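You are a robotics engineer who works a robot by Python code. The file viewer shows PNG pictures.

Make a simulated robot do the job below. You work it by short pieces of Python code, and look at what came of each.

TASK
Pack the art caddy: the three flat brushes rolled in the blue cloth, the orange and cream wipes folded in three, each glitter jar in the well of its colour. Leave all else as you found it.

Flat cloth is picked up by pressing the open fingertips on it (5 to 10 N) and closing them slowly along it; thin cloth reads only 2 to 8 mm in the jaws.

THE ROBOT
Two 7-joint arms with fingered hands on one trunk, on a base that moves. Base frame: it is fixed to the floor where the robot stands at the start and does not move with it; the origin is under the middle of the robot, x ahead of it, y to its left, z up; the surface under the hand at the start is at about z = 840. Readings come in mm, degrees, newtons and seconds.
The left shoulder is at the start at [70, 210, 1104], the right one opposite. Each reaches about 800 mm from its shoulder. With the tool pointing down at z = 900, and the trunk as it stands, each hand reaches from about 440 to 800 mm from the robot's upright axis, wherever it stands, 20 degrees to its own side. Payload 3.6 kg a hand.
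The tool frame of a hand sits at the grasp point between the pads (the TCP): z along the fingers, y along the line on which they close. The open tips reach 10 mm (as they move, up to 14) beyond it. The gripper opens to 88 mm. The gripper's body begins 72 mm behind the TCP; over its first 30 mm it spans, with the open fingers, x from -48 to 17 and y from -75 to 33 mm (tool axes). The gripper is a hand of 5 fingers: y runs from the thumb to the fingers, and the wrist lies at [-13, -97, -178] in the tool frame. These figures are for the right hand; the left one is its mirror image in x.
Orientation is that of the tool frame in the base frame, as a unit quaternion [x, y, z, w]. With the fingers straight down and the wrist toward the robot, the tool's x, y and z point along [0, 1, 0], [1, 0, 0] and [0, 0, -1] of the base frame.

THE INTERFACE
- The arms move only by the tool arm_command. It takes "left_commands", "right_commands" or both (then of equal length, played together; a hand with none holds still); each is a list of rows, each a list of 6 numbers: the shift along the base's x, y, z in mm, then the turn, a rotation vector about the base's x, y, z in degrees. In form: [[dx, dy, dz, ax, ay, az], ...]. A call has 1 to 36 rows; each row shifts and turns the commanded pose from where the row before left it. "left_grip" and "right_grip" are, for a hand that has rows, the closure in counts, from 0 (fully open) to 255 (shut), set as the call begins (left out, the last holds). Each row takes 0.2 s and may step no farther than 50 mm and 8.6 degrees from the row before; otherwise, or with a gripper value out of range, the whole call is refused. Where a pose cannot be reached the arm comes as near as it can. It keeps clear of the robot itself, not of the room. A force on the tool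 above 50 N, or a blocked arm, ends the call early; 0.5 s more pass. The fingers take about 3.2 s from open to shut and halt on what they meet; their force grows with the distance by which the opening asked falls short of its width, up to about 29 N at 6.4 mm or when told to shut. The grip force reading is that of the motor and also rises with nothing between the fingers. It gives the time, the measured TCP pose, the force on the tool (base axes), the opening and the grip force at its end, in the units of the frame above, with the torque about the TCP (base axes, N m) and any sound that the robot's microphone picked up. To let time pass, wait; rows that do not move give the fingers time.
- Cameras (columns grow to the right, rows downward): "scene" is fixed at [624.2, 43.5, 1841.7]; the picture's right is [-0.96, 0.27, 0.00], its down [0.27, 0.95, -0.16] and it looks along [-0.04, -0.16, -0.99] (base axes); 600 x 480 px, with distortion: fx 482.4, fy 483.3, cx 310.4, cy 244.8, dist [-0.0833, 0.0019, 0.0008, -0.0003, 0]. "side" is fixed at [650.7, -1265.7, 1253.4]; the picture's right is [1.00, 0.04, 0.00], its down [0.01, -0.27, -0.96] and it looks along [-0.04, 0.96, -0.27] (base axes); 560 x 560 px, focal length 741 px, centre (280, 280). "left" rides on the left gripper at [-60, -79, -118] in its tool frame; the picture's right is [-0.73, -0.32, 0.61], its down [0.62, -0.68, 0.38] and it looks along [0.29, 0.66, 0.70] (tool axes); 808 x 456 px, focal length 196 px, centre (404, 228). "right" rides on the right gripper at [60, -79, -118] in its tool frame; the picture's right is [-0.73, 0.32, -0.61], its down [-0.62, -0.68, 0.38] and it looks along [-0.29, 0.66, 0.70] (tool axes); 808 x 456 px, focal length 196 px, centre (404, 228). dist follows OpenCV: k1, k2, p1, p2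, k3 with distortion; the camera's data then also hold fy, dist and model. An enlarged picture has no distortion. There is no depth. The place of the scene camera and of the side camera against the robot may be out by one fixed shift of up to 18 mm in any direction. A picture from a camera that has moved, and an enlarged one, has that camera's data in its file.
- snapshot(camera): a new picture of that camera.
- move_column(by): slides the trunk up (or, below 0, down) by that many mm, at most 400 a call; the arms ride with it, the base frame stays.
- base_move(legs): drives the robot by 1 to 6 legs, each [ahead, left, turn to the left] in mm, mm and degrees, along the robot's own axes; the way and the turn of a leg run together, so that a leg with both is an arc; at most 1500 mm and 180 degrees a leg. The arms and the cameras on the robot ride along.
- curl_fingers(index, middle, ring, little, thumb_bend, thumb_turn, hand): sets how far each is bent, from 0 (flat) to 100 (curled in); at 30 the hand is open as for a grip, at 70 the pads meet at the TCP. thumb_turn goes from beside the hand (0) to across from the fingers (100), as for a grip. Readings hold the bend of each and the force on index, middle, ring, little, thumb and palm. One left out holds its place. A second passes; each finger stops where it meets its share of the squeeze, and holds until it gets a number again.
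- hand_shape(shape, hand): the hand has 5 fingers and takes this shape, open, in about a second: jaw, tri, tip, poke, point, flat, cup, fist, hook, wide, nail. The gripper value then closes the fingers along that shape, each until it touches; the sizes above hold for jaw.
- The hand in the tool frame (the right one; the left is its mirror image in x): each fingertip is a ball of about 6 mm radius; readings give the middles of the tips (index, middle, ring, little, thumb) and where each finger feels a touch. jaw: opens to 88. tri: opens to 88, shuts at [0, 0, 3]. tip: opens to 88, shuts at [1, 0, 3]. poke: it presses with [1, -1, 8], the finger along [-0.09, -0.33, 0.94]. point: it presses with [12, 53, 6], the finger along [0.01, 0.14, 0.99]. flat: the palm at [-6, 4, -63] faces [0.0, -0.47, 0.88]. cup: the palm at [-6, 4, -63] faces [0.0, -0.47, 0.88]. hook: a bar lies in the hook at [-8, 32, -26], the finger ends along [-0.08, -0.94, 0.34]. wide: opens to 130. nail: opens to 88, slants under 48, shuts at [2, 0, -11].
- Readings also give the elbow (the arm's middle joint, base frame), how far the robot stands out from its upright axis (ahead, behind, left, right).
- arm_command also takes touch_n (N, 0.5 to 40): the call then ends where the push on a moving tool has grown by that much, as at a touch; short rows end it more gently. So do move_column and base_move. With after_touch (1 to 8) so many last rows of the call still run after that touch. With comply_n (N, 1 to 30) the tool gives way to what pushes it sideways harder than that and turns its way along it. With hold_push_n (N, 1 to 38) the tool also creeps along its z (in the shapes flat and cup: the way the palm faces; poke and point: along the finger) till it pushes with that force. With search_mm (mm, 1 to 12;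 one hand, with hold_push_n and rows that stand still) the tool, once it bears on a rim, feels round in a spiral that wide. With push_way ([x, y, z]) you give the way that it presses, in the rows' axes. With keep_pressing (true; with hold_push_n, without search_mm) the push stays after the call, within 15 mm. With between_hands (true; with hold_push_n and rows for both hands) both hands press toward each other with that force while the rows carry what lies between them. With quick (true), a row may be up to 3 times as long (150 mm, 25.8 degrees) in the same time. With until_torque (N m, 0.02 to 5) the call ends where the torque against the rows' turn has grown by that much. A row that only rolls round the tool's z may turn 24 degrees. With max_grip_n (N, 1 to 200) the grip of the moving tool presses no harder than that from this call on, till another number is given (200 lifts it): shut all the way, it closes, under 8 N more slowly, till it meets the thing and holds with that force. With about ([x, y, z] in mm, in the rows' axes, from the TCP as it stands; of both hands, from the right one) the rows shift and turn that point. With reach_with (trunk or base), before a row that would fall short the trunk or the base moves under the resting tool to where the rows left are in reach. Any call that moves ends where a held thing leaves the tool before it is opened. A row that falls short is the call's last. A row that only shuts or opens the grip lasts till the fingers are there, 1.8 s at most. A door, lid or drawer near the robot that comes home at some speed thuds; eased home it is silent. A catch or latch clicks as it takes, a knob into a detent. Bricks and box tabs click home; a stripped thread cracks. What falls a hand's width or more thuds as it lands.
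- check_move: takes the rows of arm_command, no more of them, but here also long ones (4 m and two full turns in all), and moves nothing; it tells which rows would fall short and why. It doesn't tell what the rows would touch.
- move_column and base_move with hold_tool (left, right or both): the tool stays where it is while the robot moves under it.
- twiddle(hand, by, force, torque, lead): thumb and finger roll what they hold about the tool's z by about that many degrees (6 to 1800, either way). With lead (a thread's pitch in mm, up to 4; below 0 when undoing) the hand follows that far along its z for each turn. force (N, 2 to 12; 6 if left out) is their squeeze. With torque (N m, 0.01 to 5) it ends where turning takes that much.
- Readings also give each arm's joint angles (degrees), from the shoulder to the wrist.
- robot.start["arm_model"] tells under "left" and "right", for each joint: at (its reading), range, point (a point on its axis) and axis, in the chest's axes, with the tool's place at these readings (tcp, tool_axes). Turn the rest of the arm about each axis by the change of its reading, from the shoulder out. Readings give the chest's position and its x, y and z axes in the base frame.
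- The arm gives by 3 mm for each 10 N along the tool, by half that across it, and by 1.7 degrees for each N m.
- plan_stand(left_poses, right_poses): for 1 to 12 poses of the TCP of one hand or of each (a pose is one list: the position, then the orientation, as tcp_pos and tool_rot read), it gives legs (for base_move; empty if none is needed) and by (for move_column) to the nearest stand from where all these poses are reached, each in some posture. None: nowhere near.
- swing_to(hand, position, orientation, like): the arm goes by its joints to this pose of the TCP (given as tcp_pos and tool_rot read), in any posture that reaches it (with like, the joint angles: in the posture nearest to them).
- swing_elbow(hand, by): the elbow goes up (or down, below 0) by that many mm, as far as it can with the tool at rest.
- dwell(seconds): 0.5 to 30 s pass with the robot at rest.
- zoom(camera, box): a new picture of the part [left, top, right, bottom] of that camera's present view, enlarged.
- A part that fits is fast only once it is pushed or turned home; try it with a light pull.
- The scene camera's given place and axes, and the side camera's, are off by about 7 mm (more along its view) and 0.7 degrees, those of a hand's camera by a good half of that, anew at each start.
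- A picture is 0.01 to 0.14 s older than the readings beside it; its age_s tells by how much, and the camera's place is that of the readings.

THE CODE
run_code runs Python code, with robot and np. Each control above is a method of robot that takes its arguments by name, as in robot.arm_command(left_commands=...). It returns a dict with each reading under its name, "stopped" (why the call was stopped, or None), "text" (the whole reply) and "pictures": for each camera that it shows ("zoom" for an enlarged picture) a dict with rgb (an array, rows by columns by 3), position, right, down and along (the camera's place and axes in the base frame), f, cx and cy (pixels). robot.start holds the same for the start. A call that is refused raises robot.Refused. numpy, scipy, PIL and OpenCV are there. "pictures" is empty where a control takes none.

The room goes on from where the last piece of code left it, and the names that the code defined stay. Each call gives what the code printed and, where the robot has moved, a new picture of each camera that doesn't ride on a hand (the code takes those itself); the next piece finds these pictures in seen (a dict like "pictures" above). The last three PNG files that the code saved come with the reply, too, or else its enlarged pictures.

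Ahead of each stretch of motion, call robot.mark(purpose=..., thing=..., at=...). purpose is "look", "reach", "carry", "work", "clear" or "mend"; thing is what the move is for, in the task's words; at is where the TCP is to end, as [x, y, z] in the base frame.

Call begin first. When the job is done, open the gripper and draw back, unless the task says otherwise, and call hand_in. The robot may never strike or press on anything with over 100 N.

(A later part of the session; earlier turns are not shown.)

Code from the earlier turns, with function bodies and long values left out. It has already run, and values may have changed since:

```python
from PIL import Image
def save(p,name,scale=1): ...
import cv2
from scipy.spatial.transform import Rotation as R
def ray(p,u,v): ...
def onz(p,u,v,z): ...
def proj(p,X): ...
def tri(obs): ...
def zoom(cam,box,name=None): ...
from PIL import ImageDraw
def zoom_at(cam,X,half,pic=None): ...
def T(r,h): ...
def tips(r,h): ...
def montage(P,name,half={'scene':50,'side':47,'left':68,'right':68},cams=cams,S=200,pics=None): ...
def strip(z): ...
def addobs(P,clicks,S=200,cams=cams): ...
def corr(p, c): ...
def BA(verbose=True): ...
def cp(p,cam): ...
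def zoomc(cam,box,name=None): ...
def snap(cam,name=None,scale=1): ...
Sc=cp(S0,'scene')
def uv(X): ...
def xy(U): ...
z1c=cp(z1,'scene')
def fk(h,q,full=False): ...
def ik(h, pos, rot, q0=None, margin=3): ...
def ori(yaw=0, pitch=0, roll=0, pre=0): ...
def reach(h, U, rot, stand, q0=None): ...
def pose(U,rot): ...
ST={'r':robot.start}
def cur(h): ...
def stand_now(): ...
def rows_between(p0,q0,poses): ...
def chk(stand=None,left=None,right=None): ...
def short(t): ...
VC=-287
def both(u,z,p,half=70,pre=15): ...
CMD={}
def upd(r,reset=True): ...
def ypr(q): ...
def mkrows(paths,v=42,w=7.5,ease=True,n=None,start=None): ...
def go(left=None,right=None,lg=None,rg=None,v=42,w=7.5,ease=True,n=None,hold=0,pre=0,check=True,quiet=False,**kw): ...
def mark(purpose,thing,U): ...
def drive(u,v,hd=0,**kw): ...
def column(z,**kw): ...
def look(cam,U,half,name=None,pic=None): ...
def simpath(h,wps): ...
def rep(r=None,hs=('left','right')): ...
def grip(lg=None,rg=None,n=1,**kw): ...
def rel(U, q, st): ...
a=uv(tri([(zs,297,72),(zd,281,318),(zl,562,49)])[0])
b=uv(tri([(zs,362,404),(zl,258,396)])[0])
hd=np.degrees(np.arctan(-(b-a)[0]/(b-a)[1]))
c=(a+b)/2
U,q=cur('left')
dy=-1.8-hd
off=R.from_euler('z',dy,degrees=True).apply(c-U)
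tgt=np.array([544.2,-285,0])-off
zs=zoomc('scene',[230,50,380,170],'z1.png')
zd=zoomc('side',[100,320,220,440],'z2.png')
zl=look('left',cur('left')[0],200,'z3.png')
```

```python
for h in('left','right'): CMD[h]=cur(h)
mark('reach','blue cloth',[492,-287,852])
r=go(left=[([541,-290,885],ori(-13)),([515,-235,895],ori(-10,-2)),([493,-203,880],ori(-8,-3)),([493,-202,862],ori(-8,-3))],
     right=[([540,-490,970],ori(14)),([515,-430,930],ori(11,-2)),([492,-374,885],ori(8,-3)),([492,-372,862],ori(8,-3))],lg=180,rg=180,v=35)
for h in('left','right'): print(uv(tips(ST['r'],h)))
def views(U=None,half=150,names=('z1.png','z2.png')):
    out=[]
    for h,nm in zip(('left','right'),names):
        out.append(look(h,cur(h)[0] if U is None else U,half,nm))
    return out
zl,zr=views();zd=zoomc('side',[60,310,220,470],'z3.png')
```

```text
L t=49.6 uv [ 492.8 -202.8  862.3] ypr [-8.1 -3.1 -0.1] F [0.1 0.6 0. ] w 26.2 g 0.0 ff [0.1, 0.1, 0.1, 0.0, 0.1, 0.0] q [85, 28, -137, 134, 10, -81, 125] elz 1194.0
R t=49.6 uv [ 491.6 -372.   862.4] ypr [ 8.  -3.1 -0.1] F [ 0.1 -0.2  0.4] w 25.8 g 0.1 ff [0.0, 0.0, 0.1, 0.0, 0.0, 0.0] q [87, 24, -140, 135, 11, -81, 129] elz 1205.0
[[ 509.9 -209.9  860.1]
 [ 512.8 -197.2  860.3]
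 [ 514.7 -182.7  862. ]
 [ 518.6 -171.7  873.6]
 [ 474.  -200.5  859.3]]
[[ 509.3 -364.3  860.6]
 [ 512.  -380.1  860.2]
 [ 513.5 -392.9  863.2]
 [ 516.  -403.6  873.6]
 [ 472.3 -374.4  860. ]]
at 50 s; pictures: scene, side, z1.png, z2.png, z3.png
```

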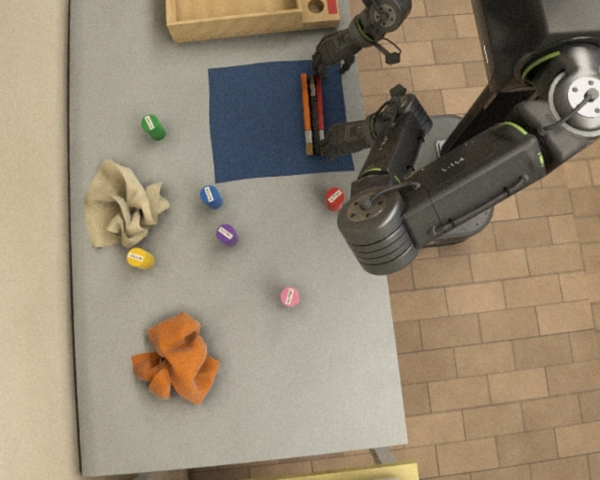

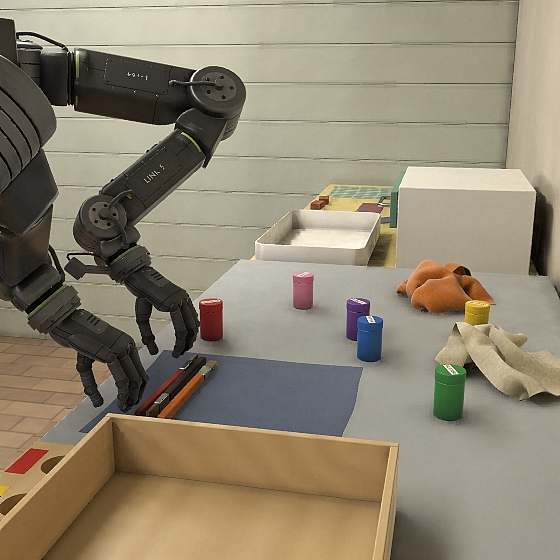

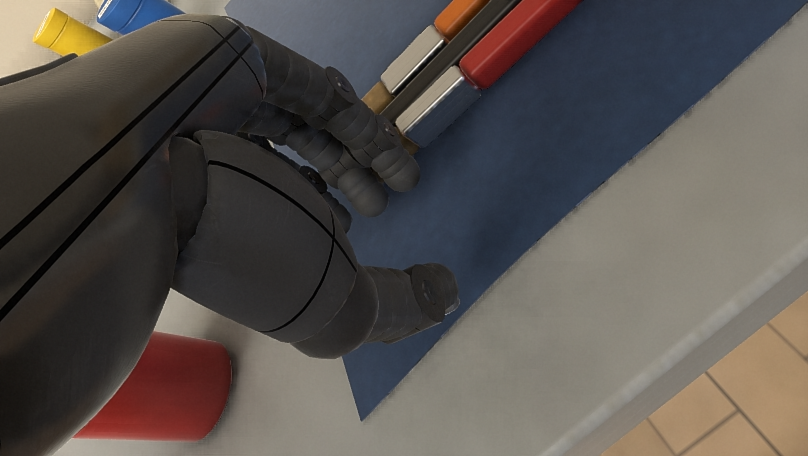

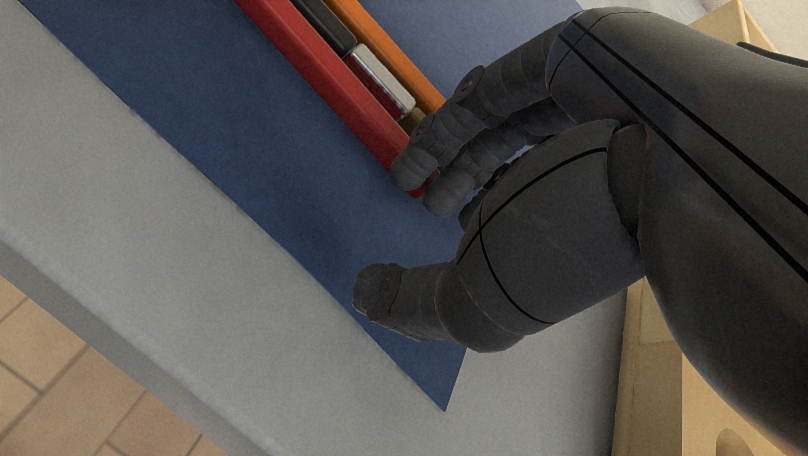

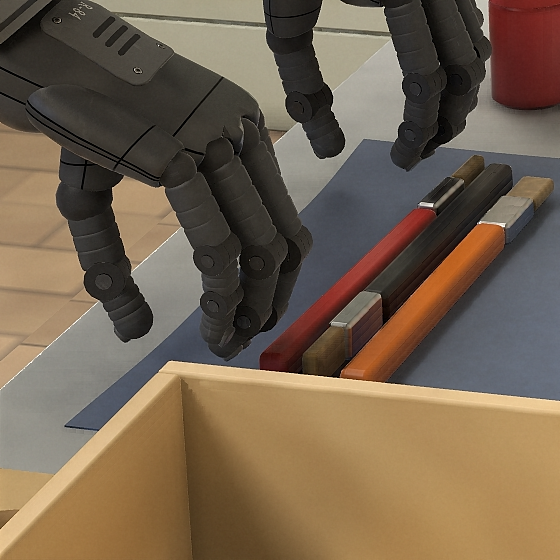

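```python
print(uv(onz(zl,440,335,842)),uv(onz(zl,362,421,842)),uv(onz(zr,350,315,842)),uv(onz(zr,446,411,842)),uv(onz(zr,390,168,842)))
mark('work','blue cloth',[492,-287,851])
go(left=[([494,-202,852.5],ori(-8,-2))],right=[([492,-372,852.5],ori(8,-2))],v=8,quiet=True)
r=grip(180,180,n=4,hold_push_n=6)
r=grip(255,255,n=8,hold_push_n=6,max_grip_n=15)
for h in('left','right'): print(uv(tips(ST['r'],h)))
zl,zr=views();zd=zoomc('side',[60,310,220,470],'z3.png')
```

```text
[ 472.4 -187.6  842. ] [ 468.8 -151.9  842. ] [ 470.9 -378.4  842. ] [ 469.  -420.9  842. ] [ 523.4 -364.2  842. ]
  >> left_mean force [-0.59, 0.22, 4.62]
  >> right_mean force [-0.04, -0.29, 3.2]
  >> right_touch [None, None, None, None, [2.8, -22.1, 10.0]]
L t=52.5 uv [ 493.7 -202.7  850.5] ypr [-8.  -1.8 -0.2] F [-0.8 -0.3  6.4] w 27.9 g 0.0 ff [0.0, 0.0, 0.0, 0.0, 0.0, 0.1] q [84, 28, -137, 132, 10, -78, 124] elz 1188.0
R t=52.5 uv [ 491.1 -372.   850.7] ypr [ 8.  -1.8  0.2] F [-0.4 -0.5  7.7] w 26.9 g 0.1 ff [0.0, 0.0, 0.1, 0.1, 6.5, 0.0] q [86, 25, -140, 132, 11, -79, 129] elz 1199.0
  >> left_mean force [-0.53, -0.01, 4.75]
  >> right_mean force [-0.61, 0.12, 4.55]
L t=55.2 uv [ 494.5 -203.   850.1] ypr [-8.  -2.1 -0.1] F [0.3 0.7 5. ] w 0.0 g 15.1 ff [0.0, 0.1, 0.0, 0.0, 0.0, 0.0] q [83, 28, -137, 132, 10, -79, 124] elz 1187.0
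R t=55.2 uv [ 491.8 -371.9  850.1] ypr [ 8.  -2.   0.1] F [ 0.9 -0.3  3.5] w 0.0 g 15.0 ff [0.0, 0.1, 0.1, 0.1, 0.1, 0.0] q [86, 24, -140, 132, 11, -79, 129] elz 1197.0
[[ 495.8 -207.9  847.4]
 [ 494.7 -192.9  846.9]
 [ 496.6 -179.8  849.7]
 [ 499.5 -166.7  860.8]
 [ 495.4 -201.4  848.5]]
[[ 491.4 -365.3  847.6]
 [ 489.9 -380.4  846.5]
 [ 493.7 -395.1  849.8]
 [ 496.5 -406.8  860.2]
 [ 495.  -371.3  848.2]]
at 57 s; pictures: scene, side, z1.png, z2.png, z3.png
```

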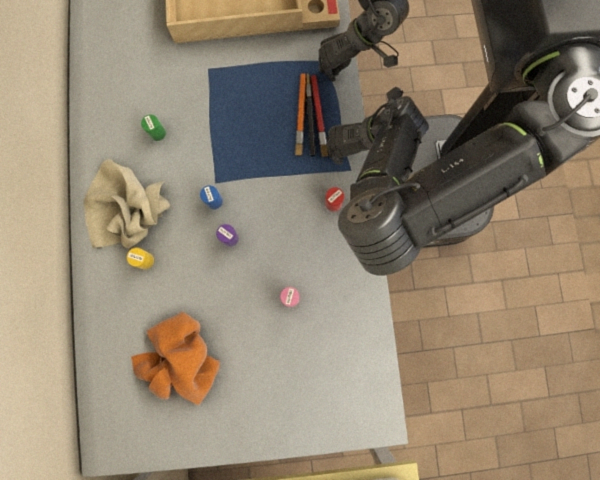

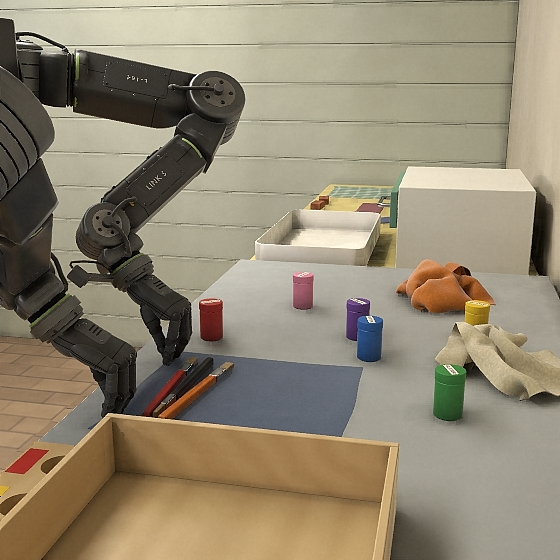

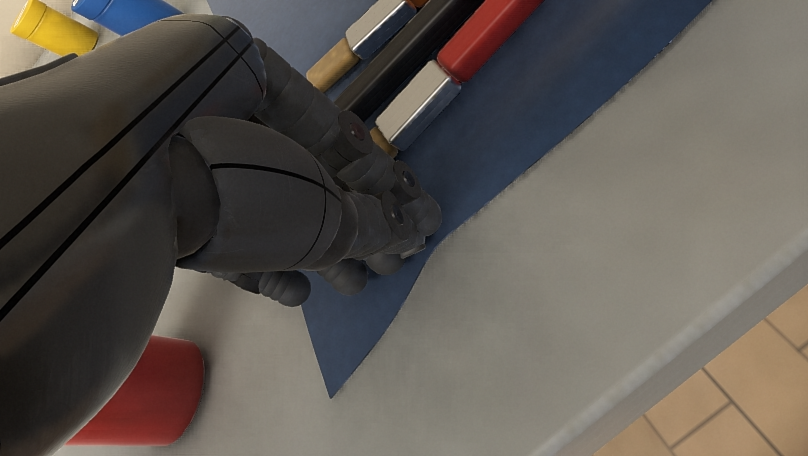

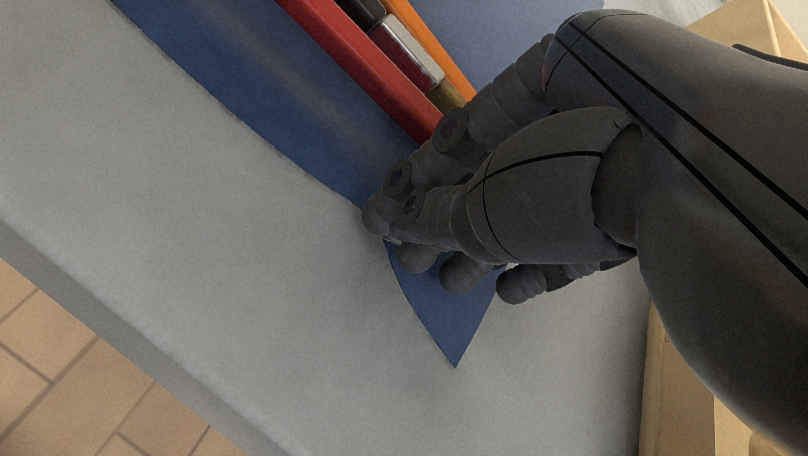

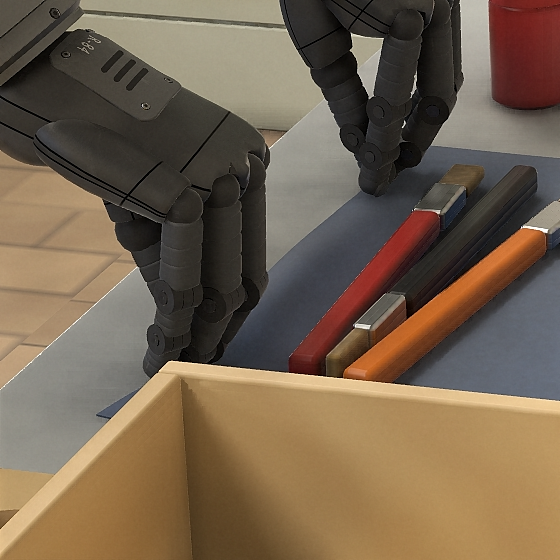

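```python
zl,zr=views(half=68);zd=zoomc('side',[125,315,215,405],'z3.png')
print(ST['r']['left_fingertips'],ST['r']['left_bend'])
```

```text
[[-4.6, 1.9, 2.8], [10.1, -1.3, 3.1], [23.3, -1.2, 0.3], [36.7, 0.3, -10.7], [1.8, 0.6, 1.6]] [70.0, 72.0, 72.0, 72.0, 70.0, 100.0]
at 60 s; pictures: z1.png, z2.png, z3.png
```

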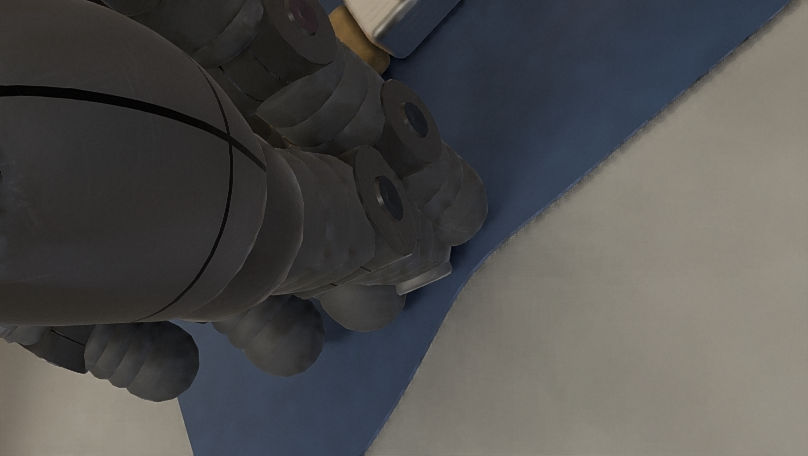

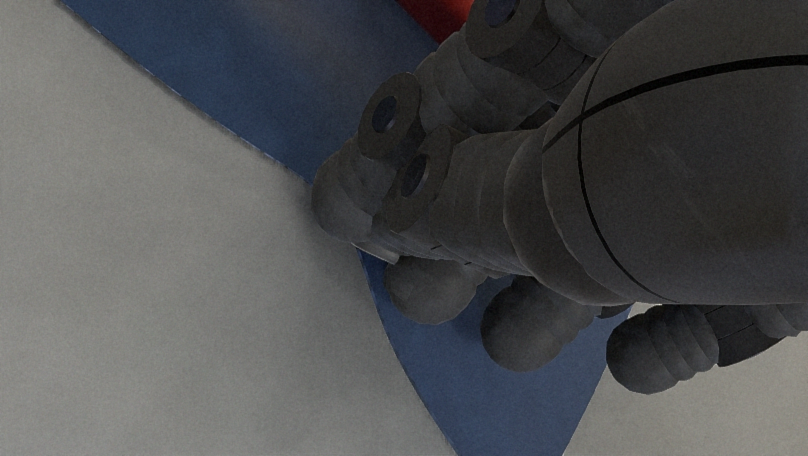

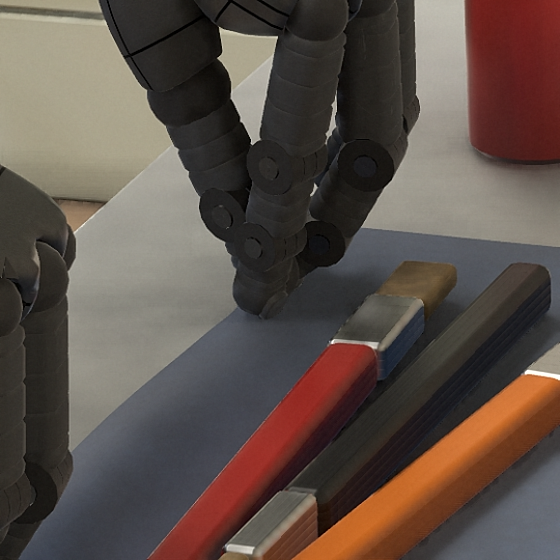

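```python
r=go(left=[([499,-203,866],ori(-8,2))],right=[([497,-372,866],ori(8,2))],v=8)
zl=look('left',cur('left')[0],150,'z1.png');zs=zoomc('scene',[230,50,380,180],'z2.png');zd=zoomc('side',[60,310,260,470],'z3.png')
```

```text
L t=63.3 uv [ 498.9 -202.9  864.1] ypr [-8.2  1.9 -0.3] F [-0.2 -0.  -0.3] w 0.0 g 3.2 ff [0.0, 0.0, 0.0, 0.0, 0.1, 0.1] q [87, 29, -135, 133, 18, -75, 121] elz 1206.0
R t=63.3 uv [ 497.  -372.5  864.4] ypr [ 8.   2.  -0.1] F [ 0.   0.3 -0.2] w 0.0 g 3.0 ff [0.0, 0.0, 0.0, 0.1, 0.0, 0.0] q [90, 26, -138, 133, 19, -75, 125] elz 1219.0
at 63 s; pictures: scene, side, z1.png, z2.png, z3.png
```

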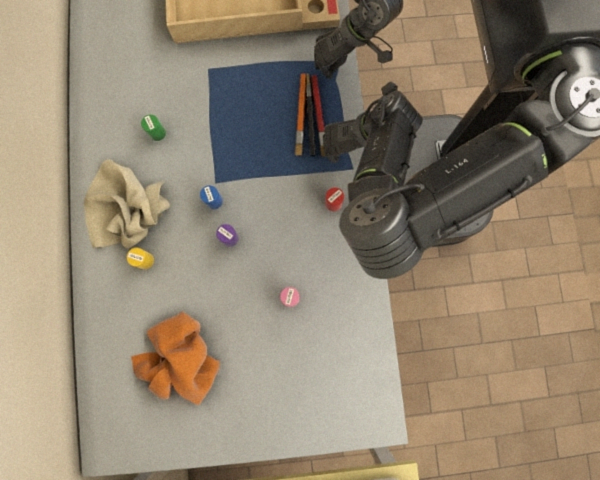

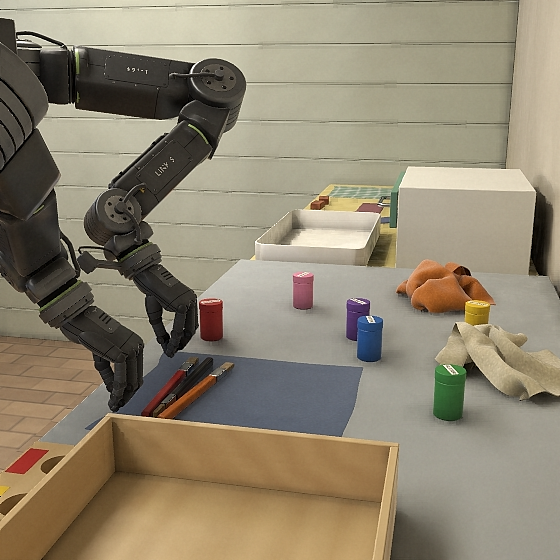

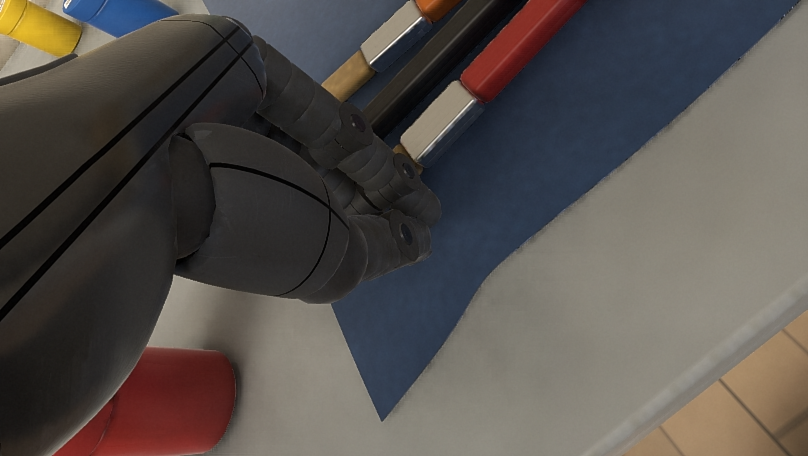

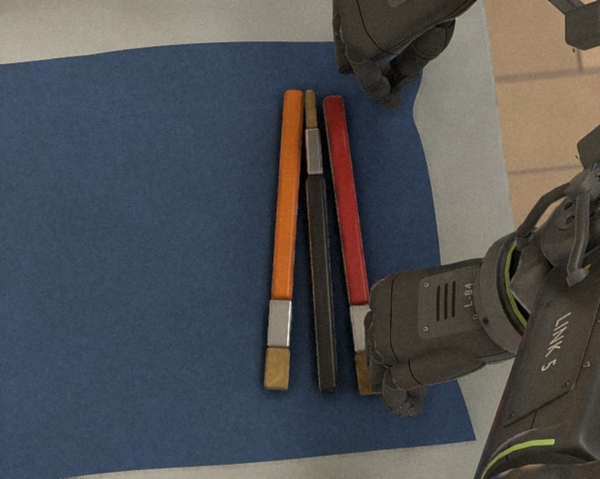

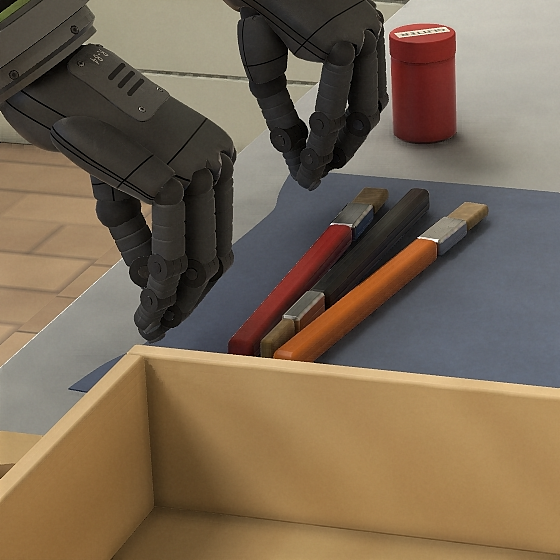

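```python
def topview(p,ur,vr,z=842,s=2,name=None,grid=50):
    # rectified view: up=+u, right=-v
    us=np.arange(ur[1],ur[0],-1/s);vs=np.arange(vr[1],vr[0],-1/s)
    V,U=np.meshgrid(vs,us);X=xy(np.stack([U.ravel(),V.ravel(),np.full(U.size,z)],1))
    px=proj(p,X);mx=px[0].reshape(U.shape).astype(np.float32);my=px[1].reshape(U.shape).astype(np.float32)
    im=cv2.remap(p['rgb'],mx,my,cv2.INTER_CUBIC)
    I=Image.fromarray(im);d=ImageDraw.Draw(I)
    if grid:
        for u in np.arange(np.ceil(ur[0]/grid)*grid,ur[1],grid):
            d.text((2,(ur[1]-u)*s-5),str(int(u)),fill=(255,255,0))
            for v in np.arange(np.ceil(vr[0]/grid)*grid,vr[1],grid):
                x,y=(vr[1]-v)*s,(ur[1]-u)*s; d.line([x-3,y,x+3,y],fill=(255,255,0));d.line([x,y-3,x,y+3],fill=(255,255,0))
        for v in np.arange(np.ceil(vr[0]/grid)*grid,vr[1],grid): d.text(((vr[1]-v)*s-10,2),str(int(v)),fill=(255,255,0))
    if name: I.save(name)
    return np.array(I)
def scenetop(ur,vr,z=842,s=2,name='t.png',grid=50):
    c=np.array([proj(Sc,xy([u,v,z])) for u in ur for v in vr]);lo=np.maximum(c.min(0)-3,0);hi=np.minimum(c.max(0)+3,[600,480])
    p=zoomc('scene',[lo[0],lo[1],hi[0],hi[1]]);topview(p,ur,vr,z,s,name,grid);return p
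p=scenetop((420,800),(-470,-110))
topview(z1c,(420,800),(-470,-110),name='t0.png')
zd=zoomc('side',[130,330,370,440]);im=zd['rgb'].astype(float);Image.fromarray(np.clip((im-60)*3,0,255).astype(np.uint8)).resize((1120,1120)).save('z3.png')
```

```text
at 63 s; pictures: t.png, t0.png, z3.png
```

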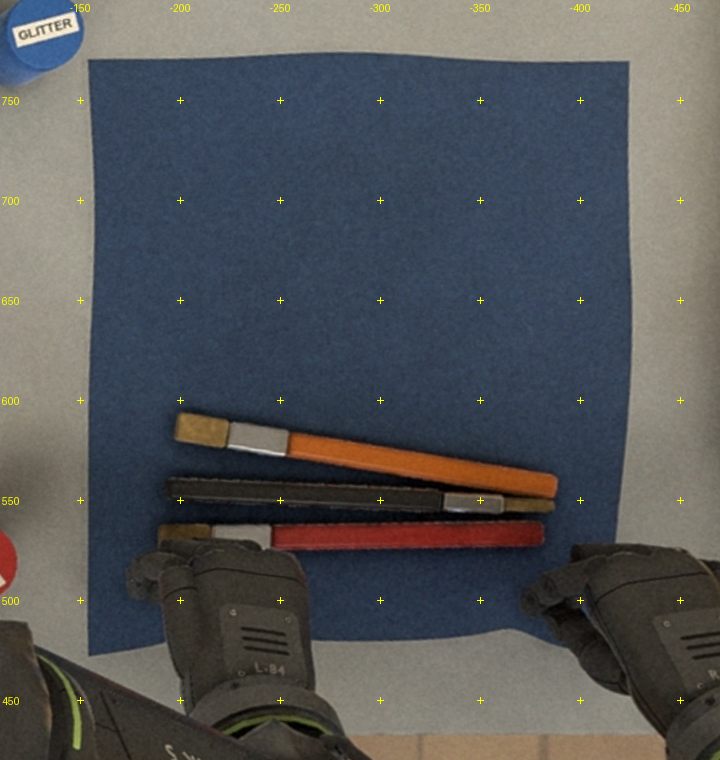

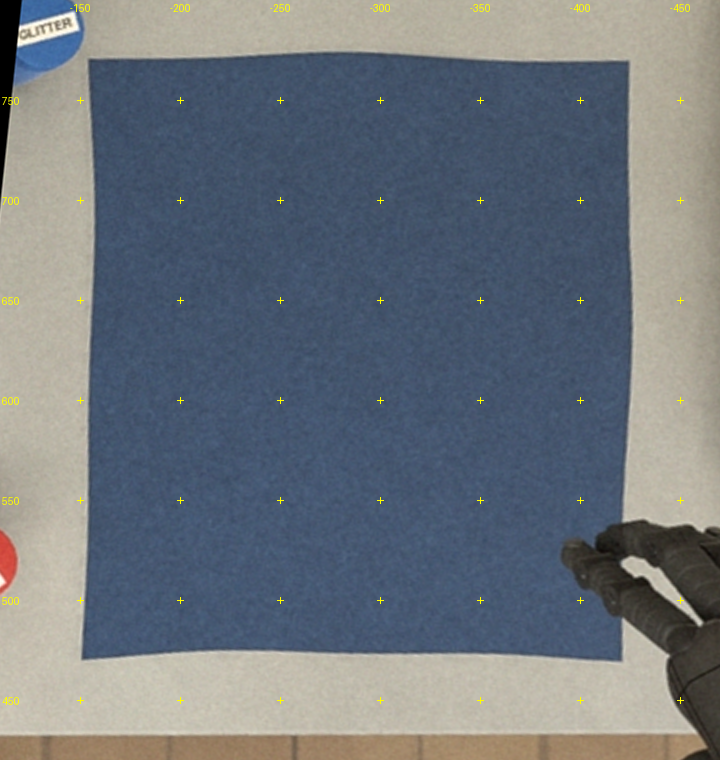

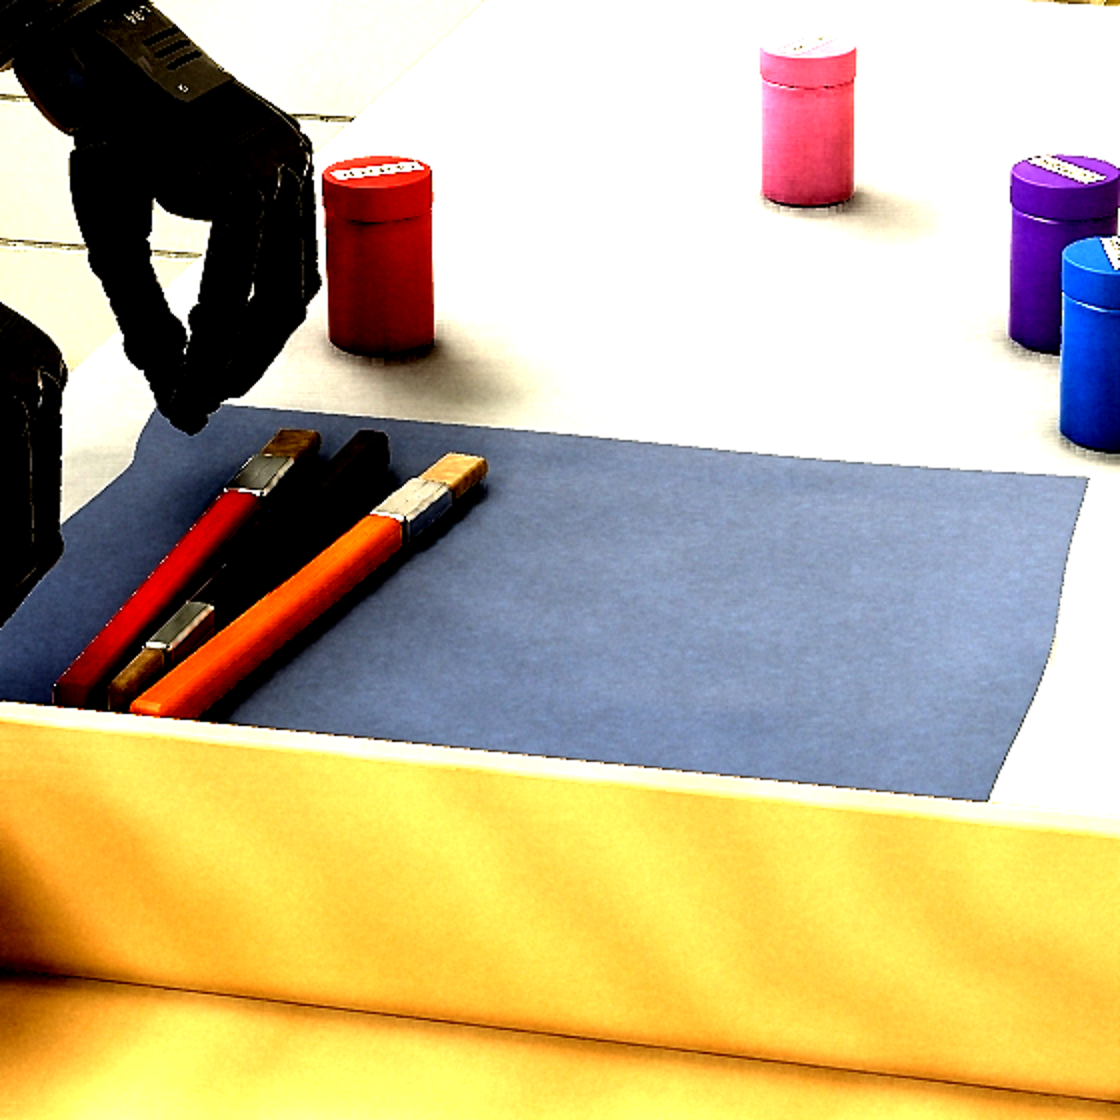

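```python
print(ST['r']['left_fingertips'])
def sym(u,z,p,half=85,pre=8,vc=VC): return ([u,vc+half,z],ori(0,p,0,-pre)),([u,vc-half,z],ori(0,p,0,pre))
seq=[(510,852,0),(440,852,-10),(420,870,-30),(385,850,-75),(418,842,-80),(440,880,-40),(490,870,20),(480,862,-35),(510,865,50),(620,862,-35),(660,865,45)]
for st in [(80,VC,0,1242),(50,VC,0,1242),(20,VC,0,1242),(50,VC,0,1170),(20,VC,0,1170)]:
    L,Rr=zip(*[sym(*s) for s in seq])
    print(st,short(chk(st,left=L,right=Rr)))
zr=snap('right','r.png',1.5);zl=snap('left','l.png',1.5)
```

```text
[[-6.6, 3.6, 4.4], [10.2, 1.1, 2.5], [23.2, 3.3, -0.4], [35.2, 4.1, -10.0], [1.8, -2.9, 1.7]]
(80, -287, 0, 1242) left hand would fall short: row 2, 3, 4, 5, 6, 7, 8, 9 (row 2: joint 3, 6 at its end (1 is at the shoulder); short by 12.0 mm and 2.0 degrees; the last pose is in reach w | right hand would fall short: row 2, 3, 4, 5, 6, 7, 8, 9 (row 2: joint 3, 6 at its end (1 is at the shoulder); short by 9.0 mm and 1.0 degrees; the last pose is in reach w
(50, -287, 0, 1242) left hand would fall short: row 7, 8, 9, 10, 11 (row 7: the arm would meet the robot's body; short by 18.0 mm and 21.0 degrees; no clear posture reaches the last pose fro | right hand would fall short: row 7, 8, 9, 10, 11 (row 7: the arm would meet the robot's body; short by 18.0 mm and 21.0 degrees; no clear posture reaches the last pose fr
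(20, -287, 0, 1242) left hand would fall short: row 11 (row 11: the arm is stretched; short by 8.0 mm and 16.0 degrees; no clear posture reaches the last pose from here; it does with the bas | right hand would fall short: row 11 (row 11: the arm is stretched; short by 10.0 mm and 16.0 degrees; no clear posture reaches the last pose from here; it does with the b
(50, -287, 0, 1170) left hand would fall short: row 3, 4, 5, 6, 7, 8, 9, 11 (row 3: joint 3, 6 at its end (1 is at the shoulder); short by 25.0 mm and 18.0 degrees; no clear posture reaches  | right hand would fall short: row 3, 4, 5, 6, 7, 8, 9, 11 (row 3: joint 3, 6 at its end (1 is at the shoulder); short by 24.0 mm and 17.0 degrees; no clear posture reaches
(20, -287, 0, 1170) left hand would fall short: row 3, 4, 5, 6, 7, 8, 9, 11 (row 3: joint 3, 6 at its end (1 is at the shoulder); short by 19.0 mm and 14.0 degrees; no clear posture reaches  | right hand would fall short: row 3, 4, 5, 6, 7, 8, 11 (row 3: joint 3, 6 at its end (1 is at the shoulder); short by 18.0 mm and 14.0 degrees; no clear posture reaches th
at 63 s; pictures: scene, side, r.png, l.png
```

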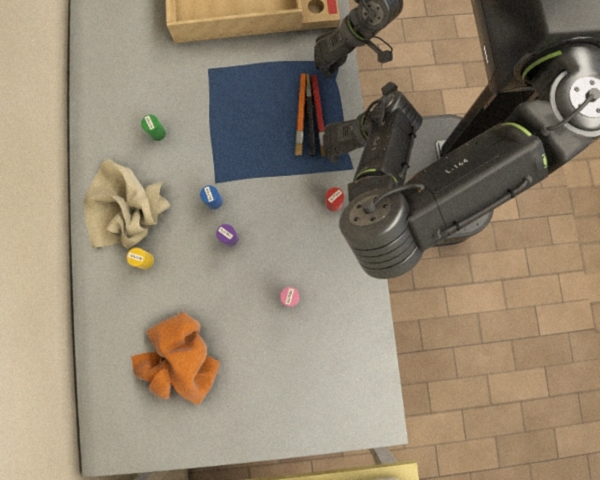

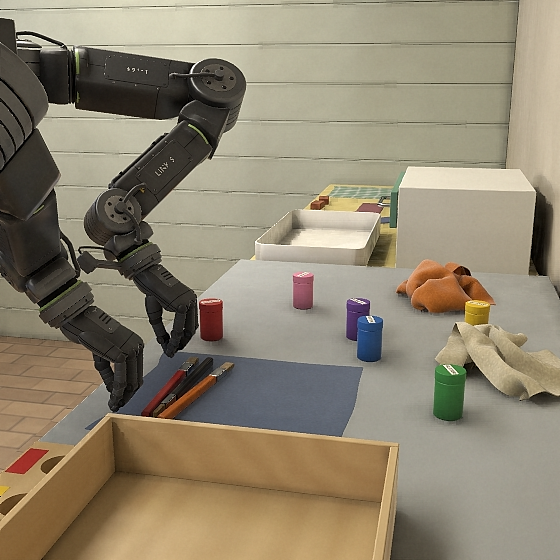

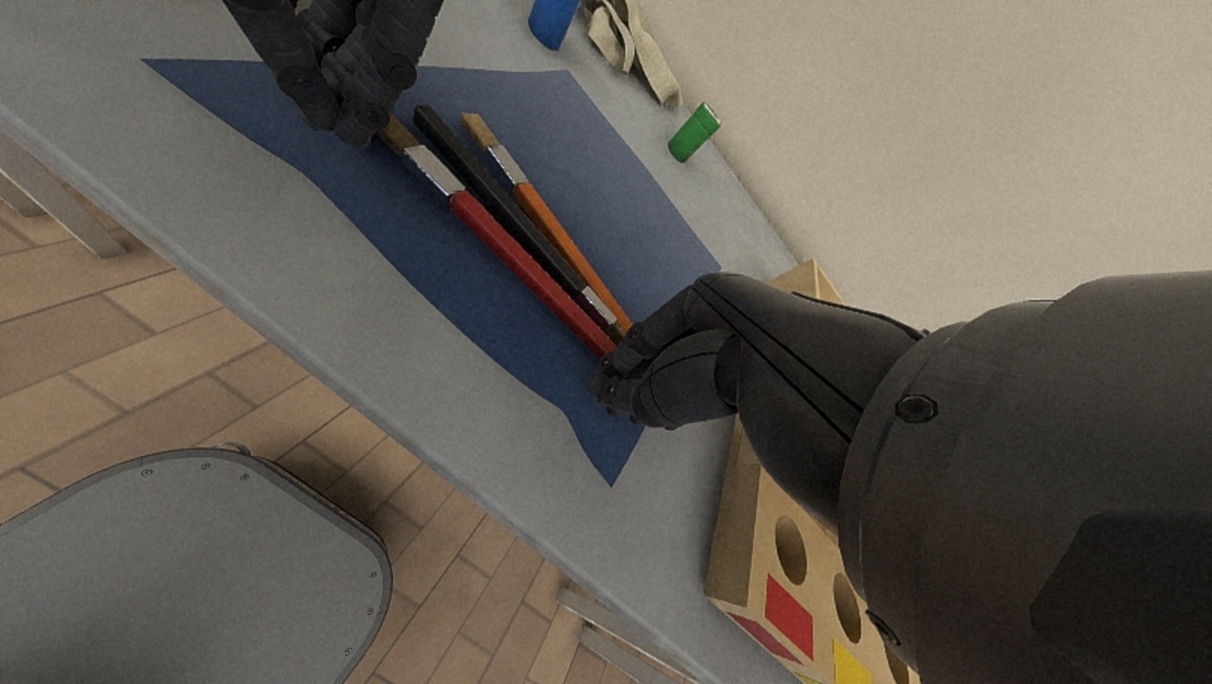

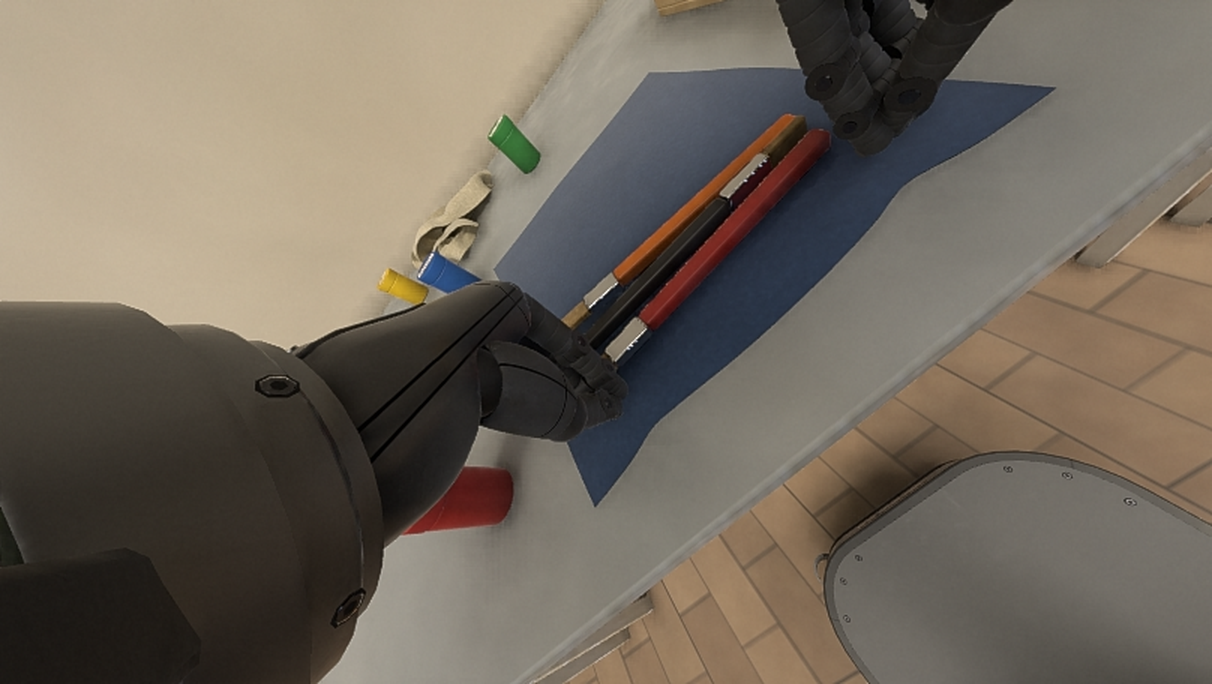

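```python
mark('mend','blue cloth',[412,-287,854])
drive(20,VC,0,hold_tool='both')
l,r_=sym(485,856,5)
go(left=[l],right=[r_],lg=140,rg=140,v=4,n=6,quiet=True)
r=grip(140,140,n=4,hold_push_n=3)
for h in('left','right'): print(uv(tips(ST['r'],h)))
L=[(CMD['left'][0]+[-35,0,0],CMD['left'][1])];Rr=[(CMD['right'][0]+[-35,0,0],CMD['right'][1])]
r=go(left=L,right=Rr,v=10,hold_push_n=3)
p=scenetop((380,800),(-470,-110));zl=look('left',cur('left')[0],250,'z1.png');zd=zoomc('side',[30,310,250,470],'z3.png')
```

```text
stand [  22.1 -283.7    0.  1248.2]
L t=66.8 uv [ 499.7 -201.7  863.8] ypr [-8.   2.  -0.2] F [-0.5  0.1 -0.2] w 0.0 g 3.0 ff [0.0, 0.0, 0.0, 0.0, 0.1, 0.0] q [92, 27, -133, 110, 30, -53, 109] elz 1238.0
R t=66.8 uv [ 498.7 -371.5  864.2] ypr [ 8.3  2.1 -0.2] F [-0.3 -0.1  0.2] w 0.0 g 3.0 ff [0.0, 0.0, 0.1, 0.0, 0.1, 0.1] q [95, 24, -137, 110, 30, -52, 113] elz 1251.0
  >> left_mean force [0.02, -0.04, 0.35]
  >> right_mean force [0.45, 0.04, 0.27]
L t=70.0 uv [ 484.6 -201.9  852.8] ypr [-8.   5.  -0.6] F [-0.   0.2  1.1] w 40.1 g 0.0 ff [0.1, 0.1, 0.1, 0.0, 0.0, 0.1] q [86, 30, -127, 110, 31, -56, 102] elz 1212.0
R t=70.0 uv [ 485.1 -371.8  853.2] ypr [8.2 4.9 0.9] F [0.  0.  0.4] w 39.1 g 0.1 ff [0.0, 0.2, 0.1, 0.0, 0.0, 0.1] q [87, 30, -128, 110, 31, -55, 103] elz 1215.0
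[[ 508.5 -210.6  846.1]
 [ 511.7 -195.7  846.4]
 [ 513.6 -182.4  850.2]
 [ 518.1 -170.3  860.8]
 [ 457.8 -196.8  852.5]]
[[ 509.9 -362.9  848.1]
 [ 511.9 -378.4  847.4]
 [ 515.7 -390.8  849.7]
 [ 518.7 -402.7  860.5]
 [ 459.1 -374.8  852.2]]
L t=71.6 uv [ 449.5 -202.3  852.4] ypr [-8.   4.9 -0.5] F [ 0.1 -0.2  0.7] w 40.5 g 0.0 ff [0.0, 0.0, 0.1, 0.0, 0.1, 0.0] q [84, 32, -126, 117, 27, -61, 106] elz 1203.0
R t=71.6 uv [ 449.5 -372.4  852.9] ypr [8.2 4.8 1. ] F [0.9 0.4 1.3] w 39.1 g 0.0 ff [0.0, 0.0, 0.1, 0.0, 0.1, 0.1] q [85, 32, -127, 117, 27, -60, 106] elz 1206.0
at 72 s; pictures: scene, side, t.png, z1.png, z3.png
```

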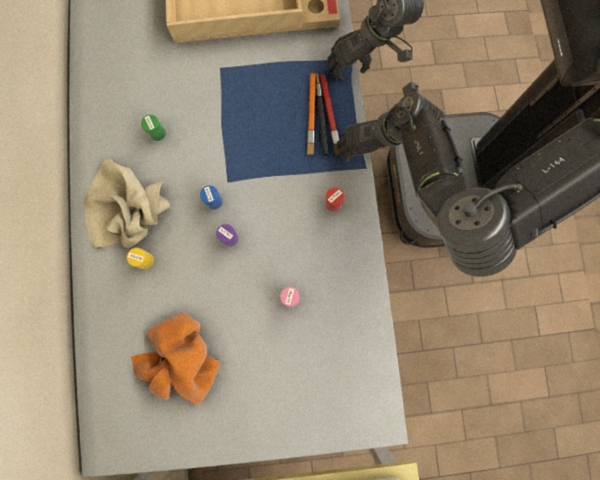

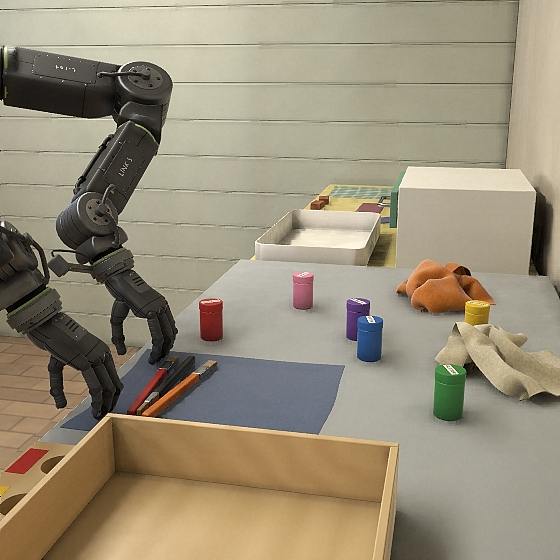

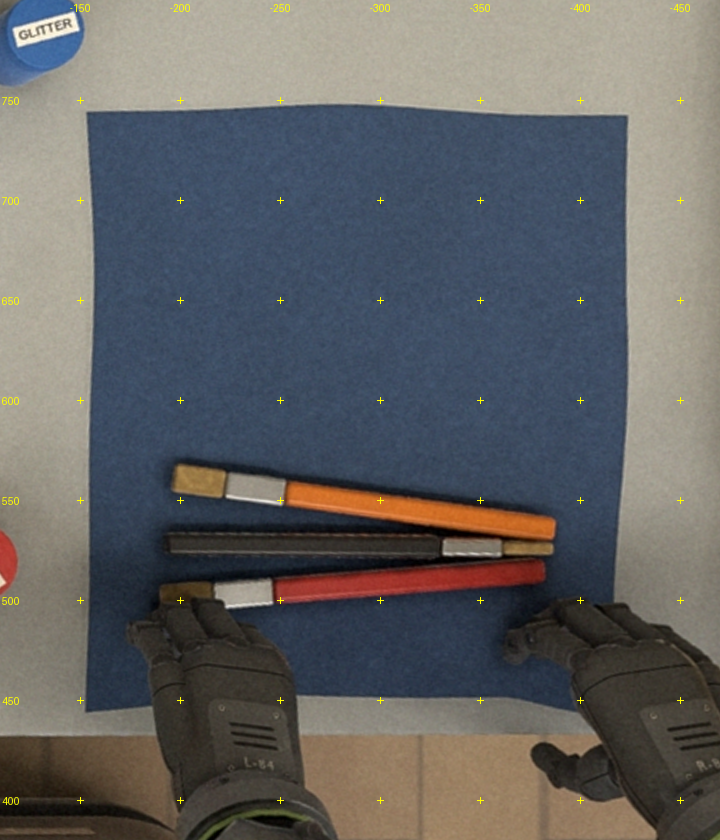

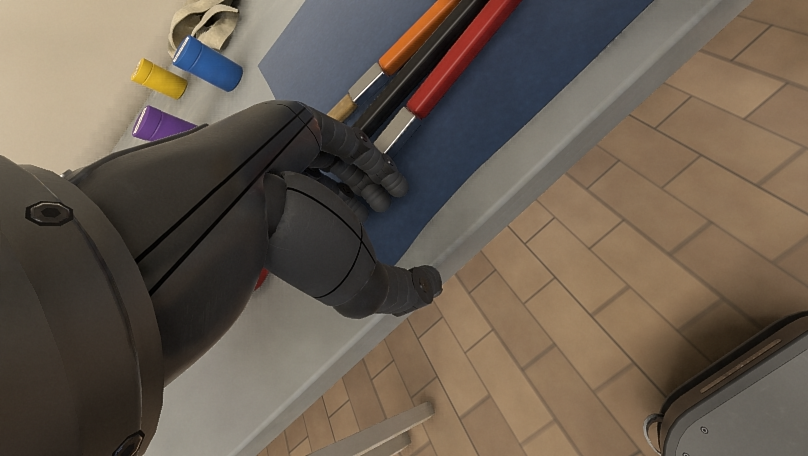

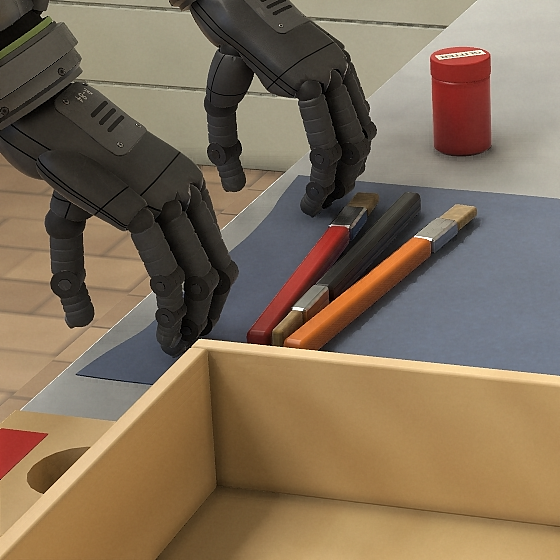

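```python
L=[(CMD['left'][0]+[-43,0,0],CMD['left'][1])];Rr=[(CMD['right'][0]+[-43,0,0],CMD['right'][1])]
r=go(left=L,right=Rr,v=12)
for h in('left','right'): print(uv(tips(ST['r'],h)))
p=scenetop((360,780),(-470,-110));zl=look('left',cur('left')[0],250,'z1.png');zd=zoomc('side',[0,310,200,470],'z3.png')
```

```text
L t=73.0 uv [ 407.2 -202.2  852.4] ypr [-8.   4.9 -0.5] F [0.6 0.1 0.6] w 40.5 g 0.1 ff [0.1, 0.0, 0.0, 0.0, 0.1, 0.1] q [81, 33, -127, 124, 22, -68, 110] elz 1191.0
R t=73.0 uv [ 406.6 -372.3  852.9] ypr [8.2 4.8 1. ] F [0.6 0.3 1. ] w 39.1 g 0.1 ff [0.1, 0.1, 0.0, 0.0, 0.0, 0.1] q [80, 35, -125, 124, 22, -68, 108] elz 1184.0
[[ 431.  -210.4  847.1]
 [ 434.  -195.5  846.4]
 [ 436.2 -182.7  849.8]
 [ 440.8 -170.6  860.5]
 [ 380.4 -197.1  852. ]]
[[ 431.4 -363.4  847.8]
 [ 432.9 -378.2  847.9]
 [ 437.2 -391.3  849.4]
 [ 440.1 -403.3  860.2]
 [ 380.5 -375.3  851.9]]
at 73 s; pictures: scene, side, t.png, z1.png, z3.png
```

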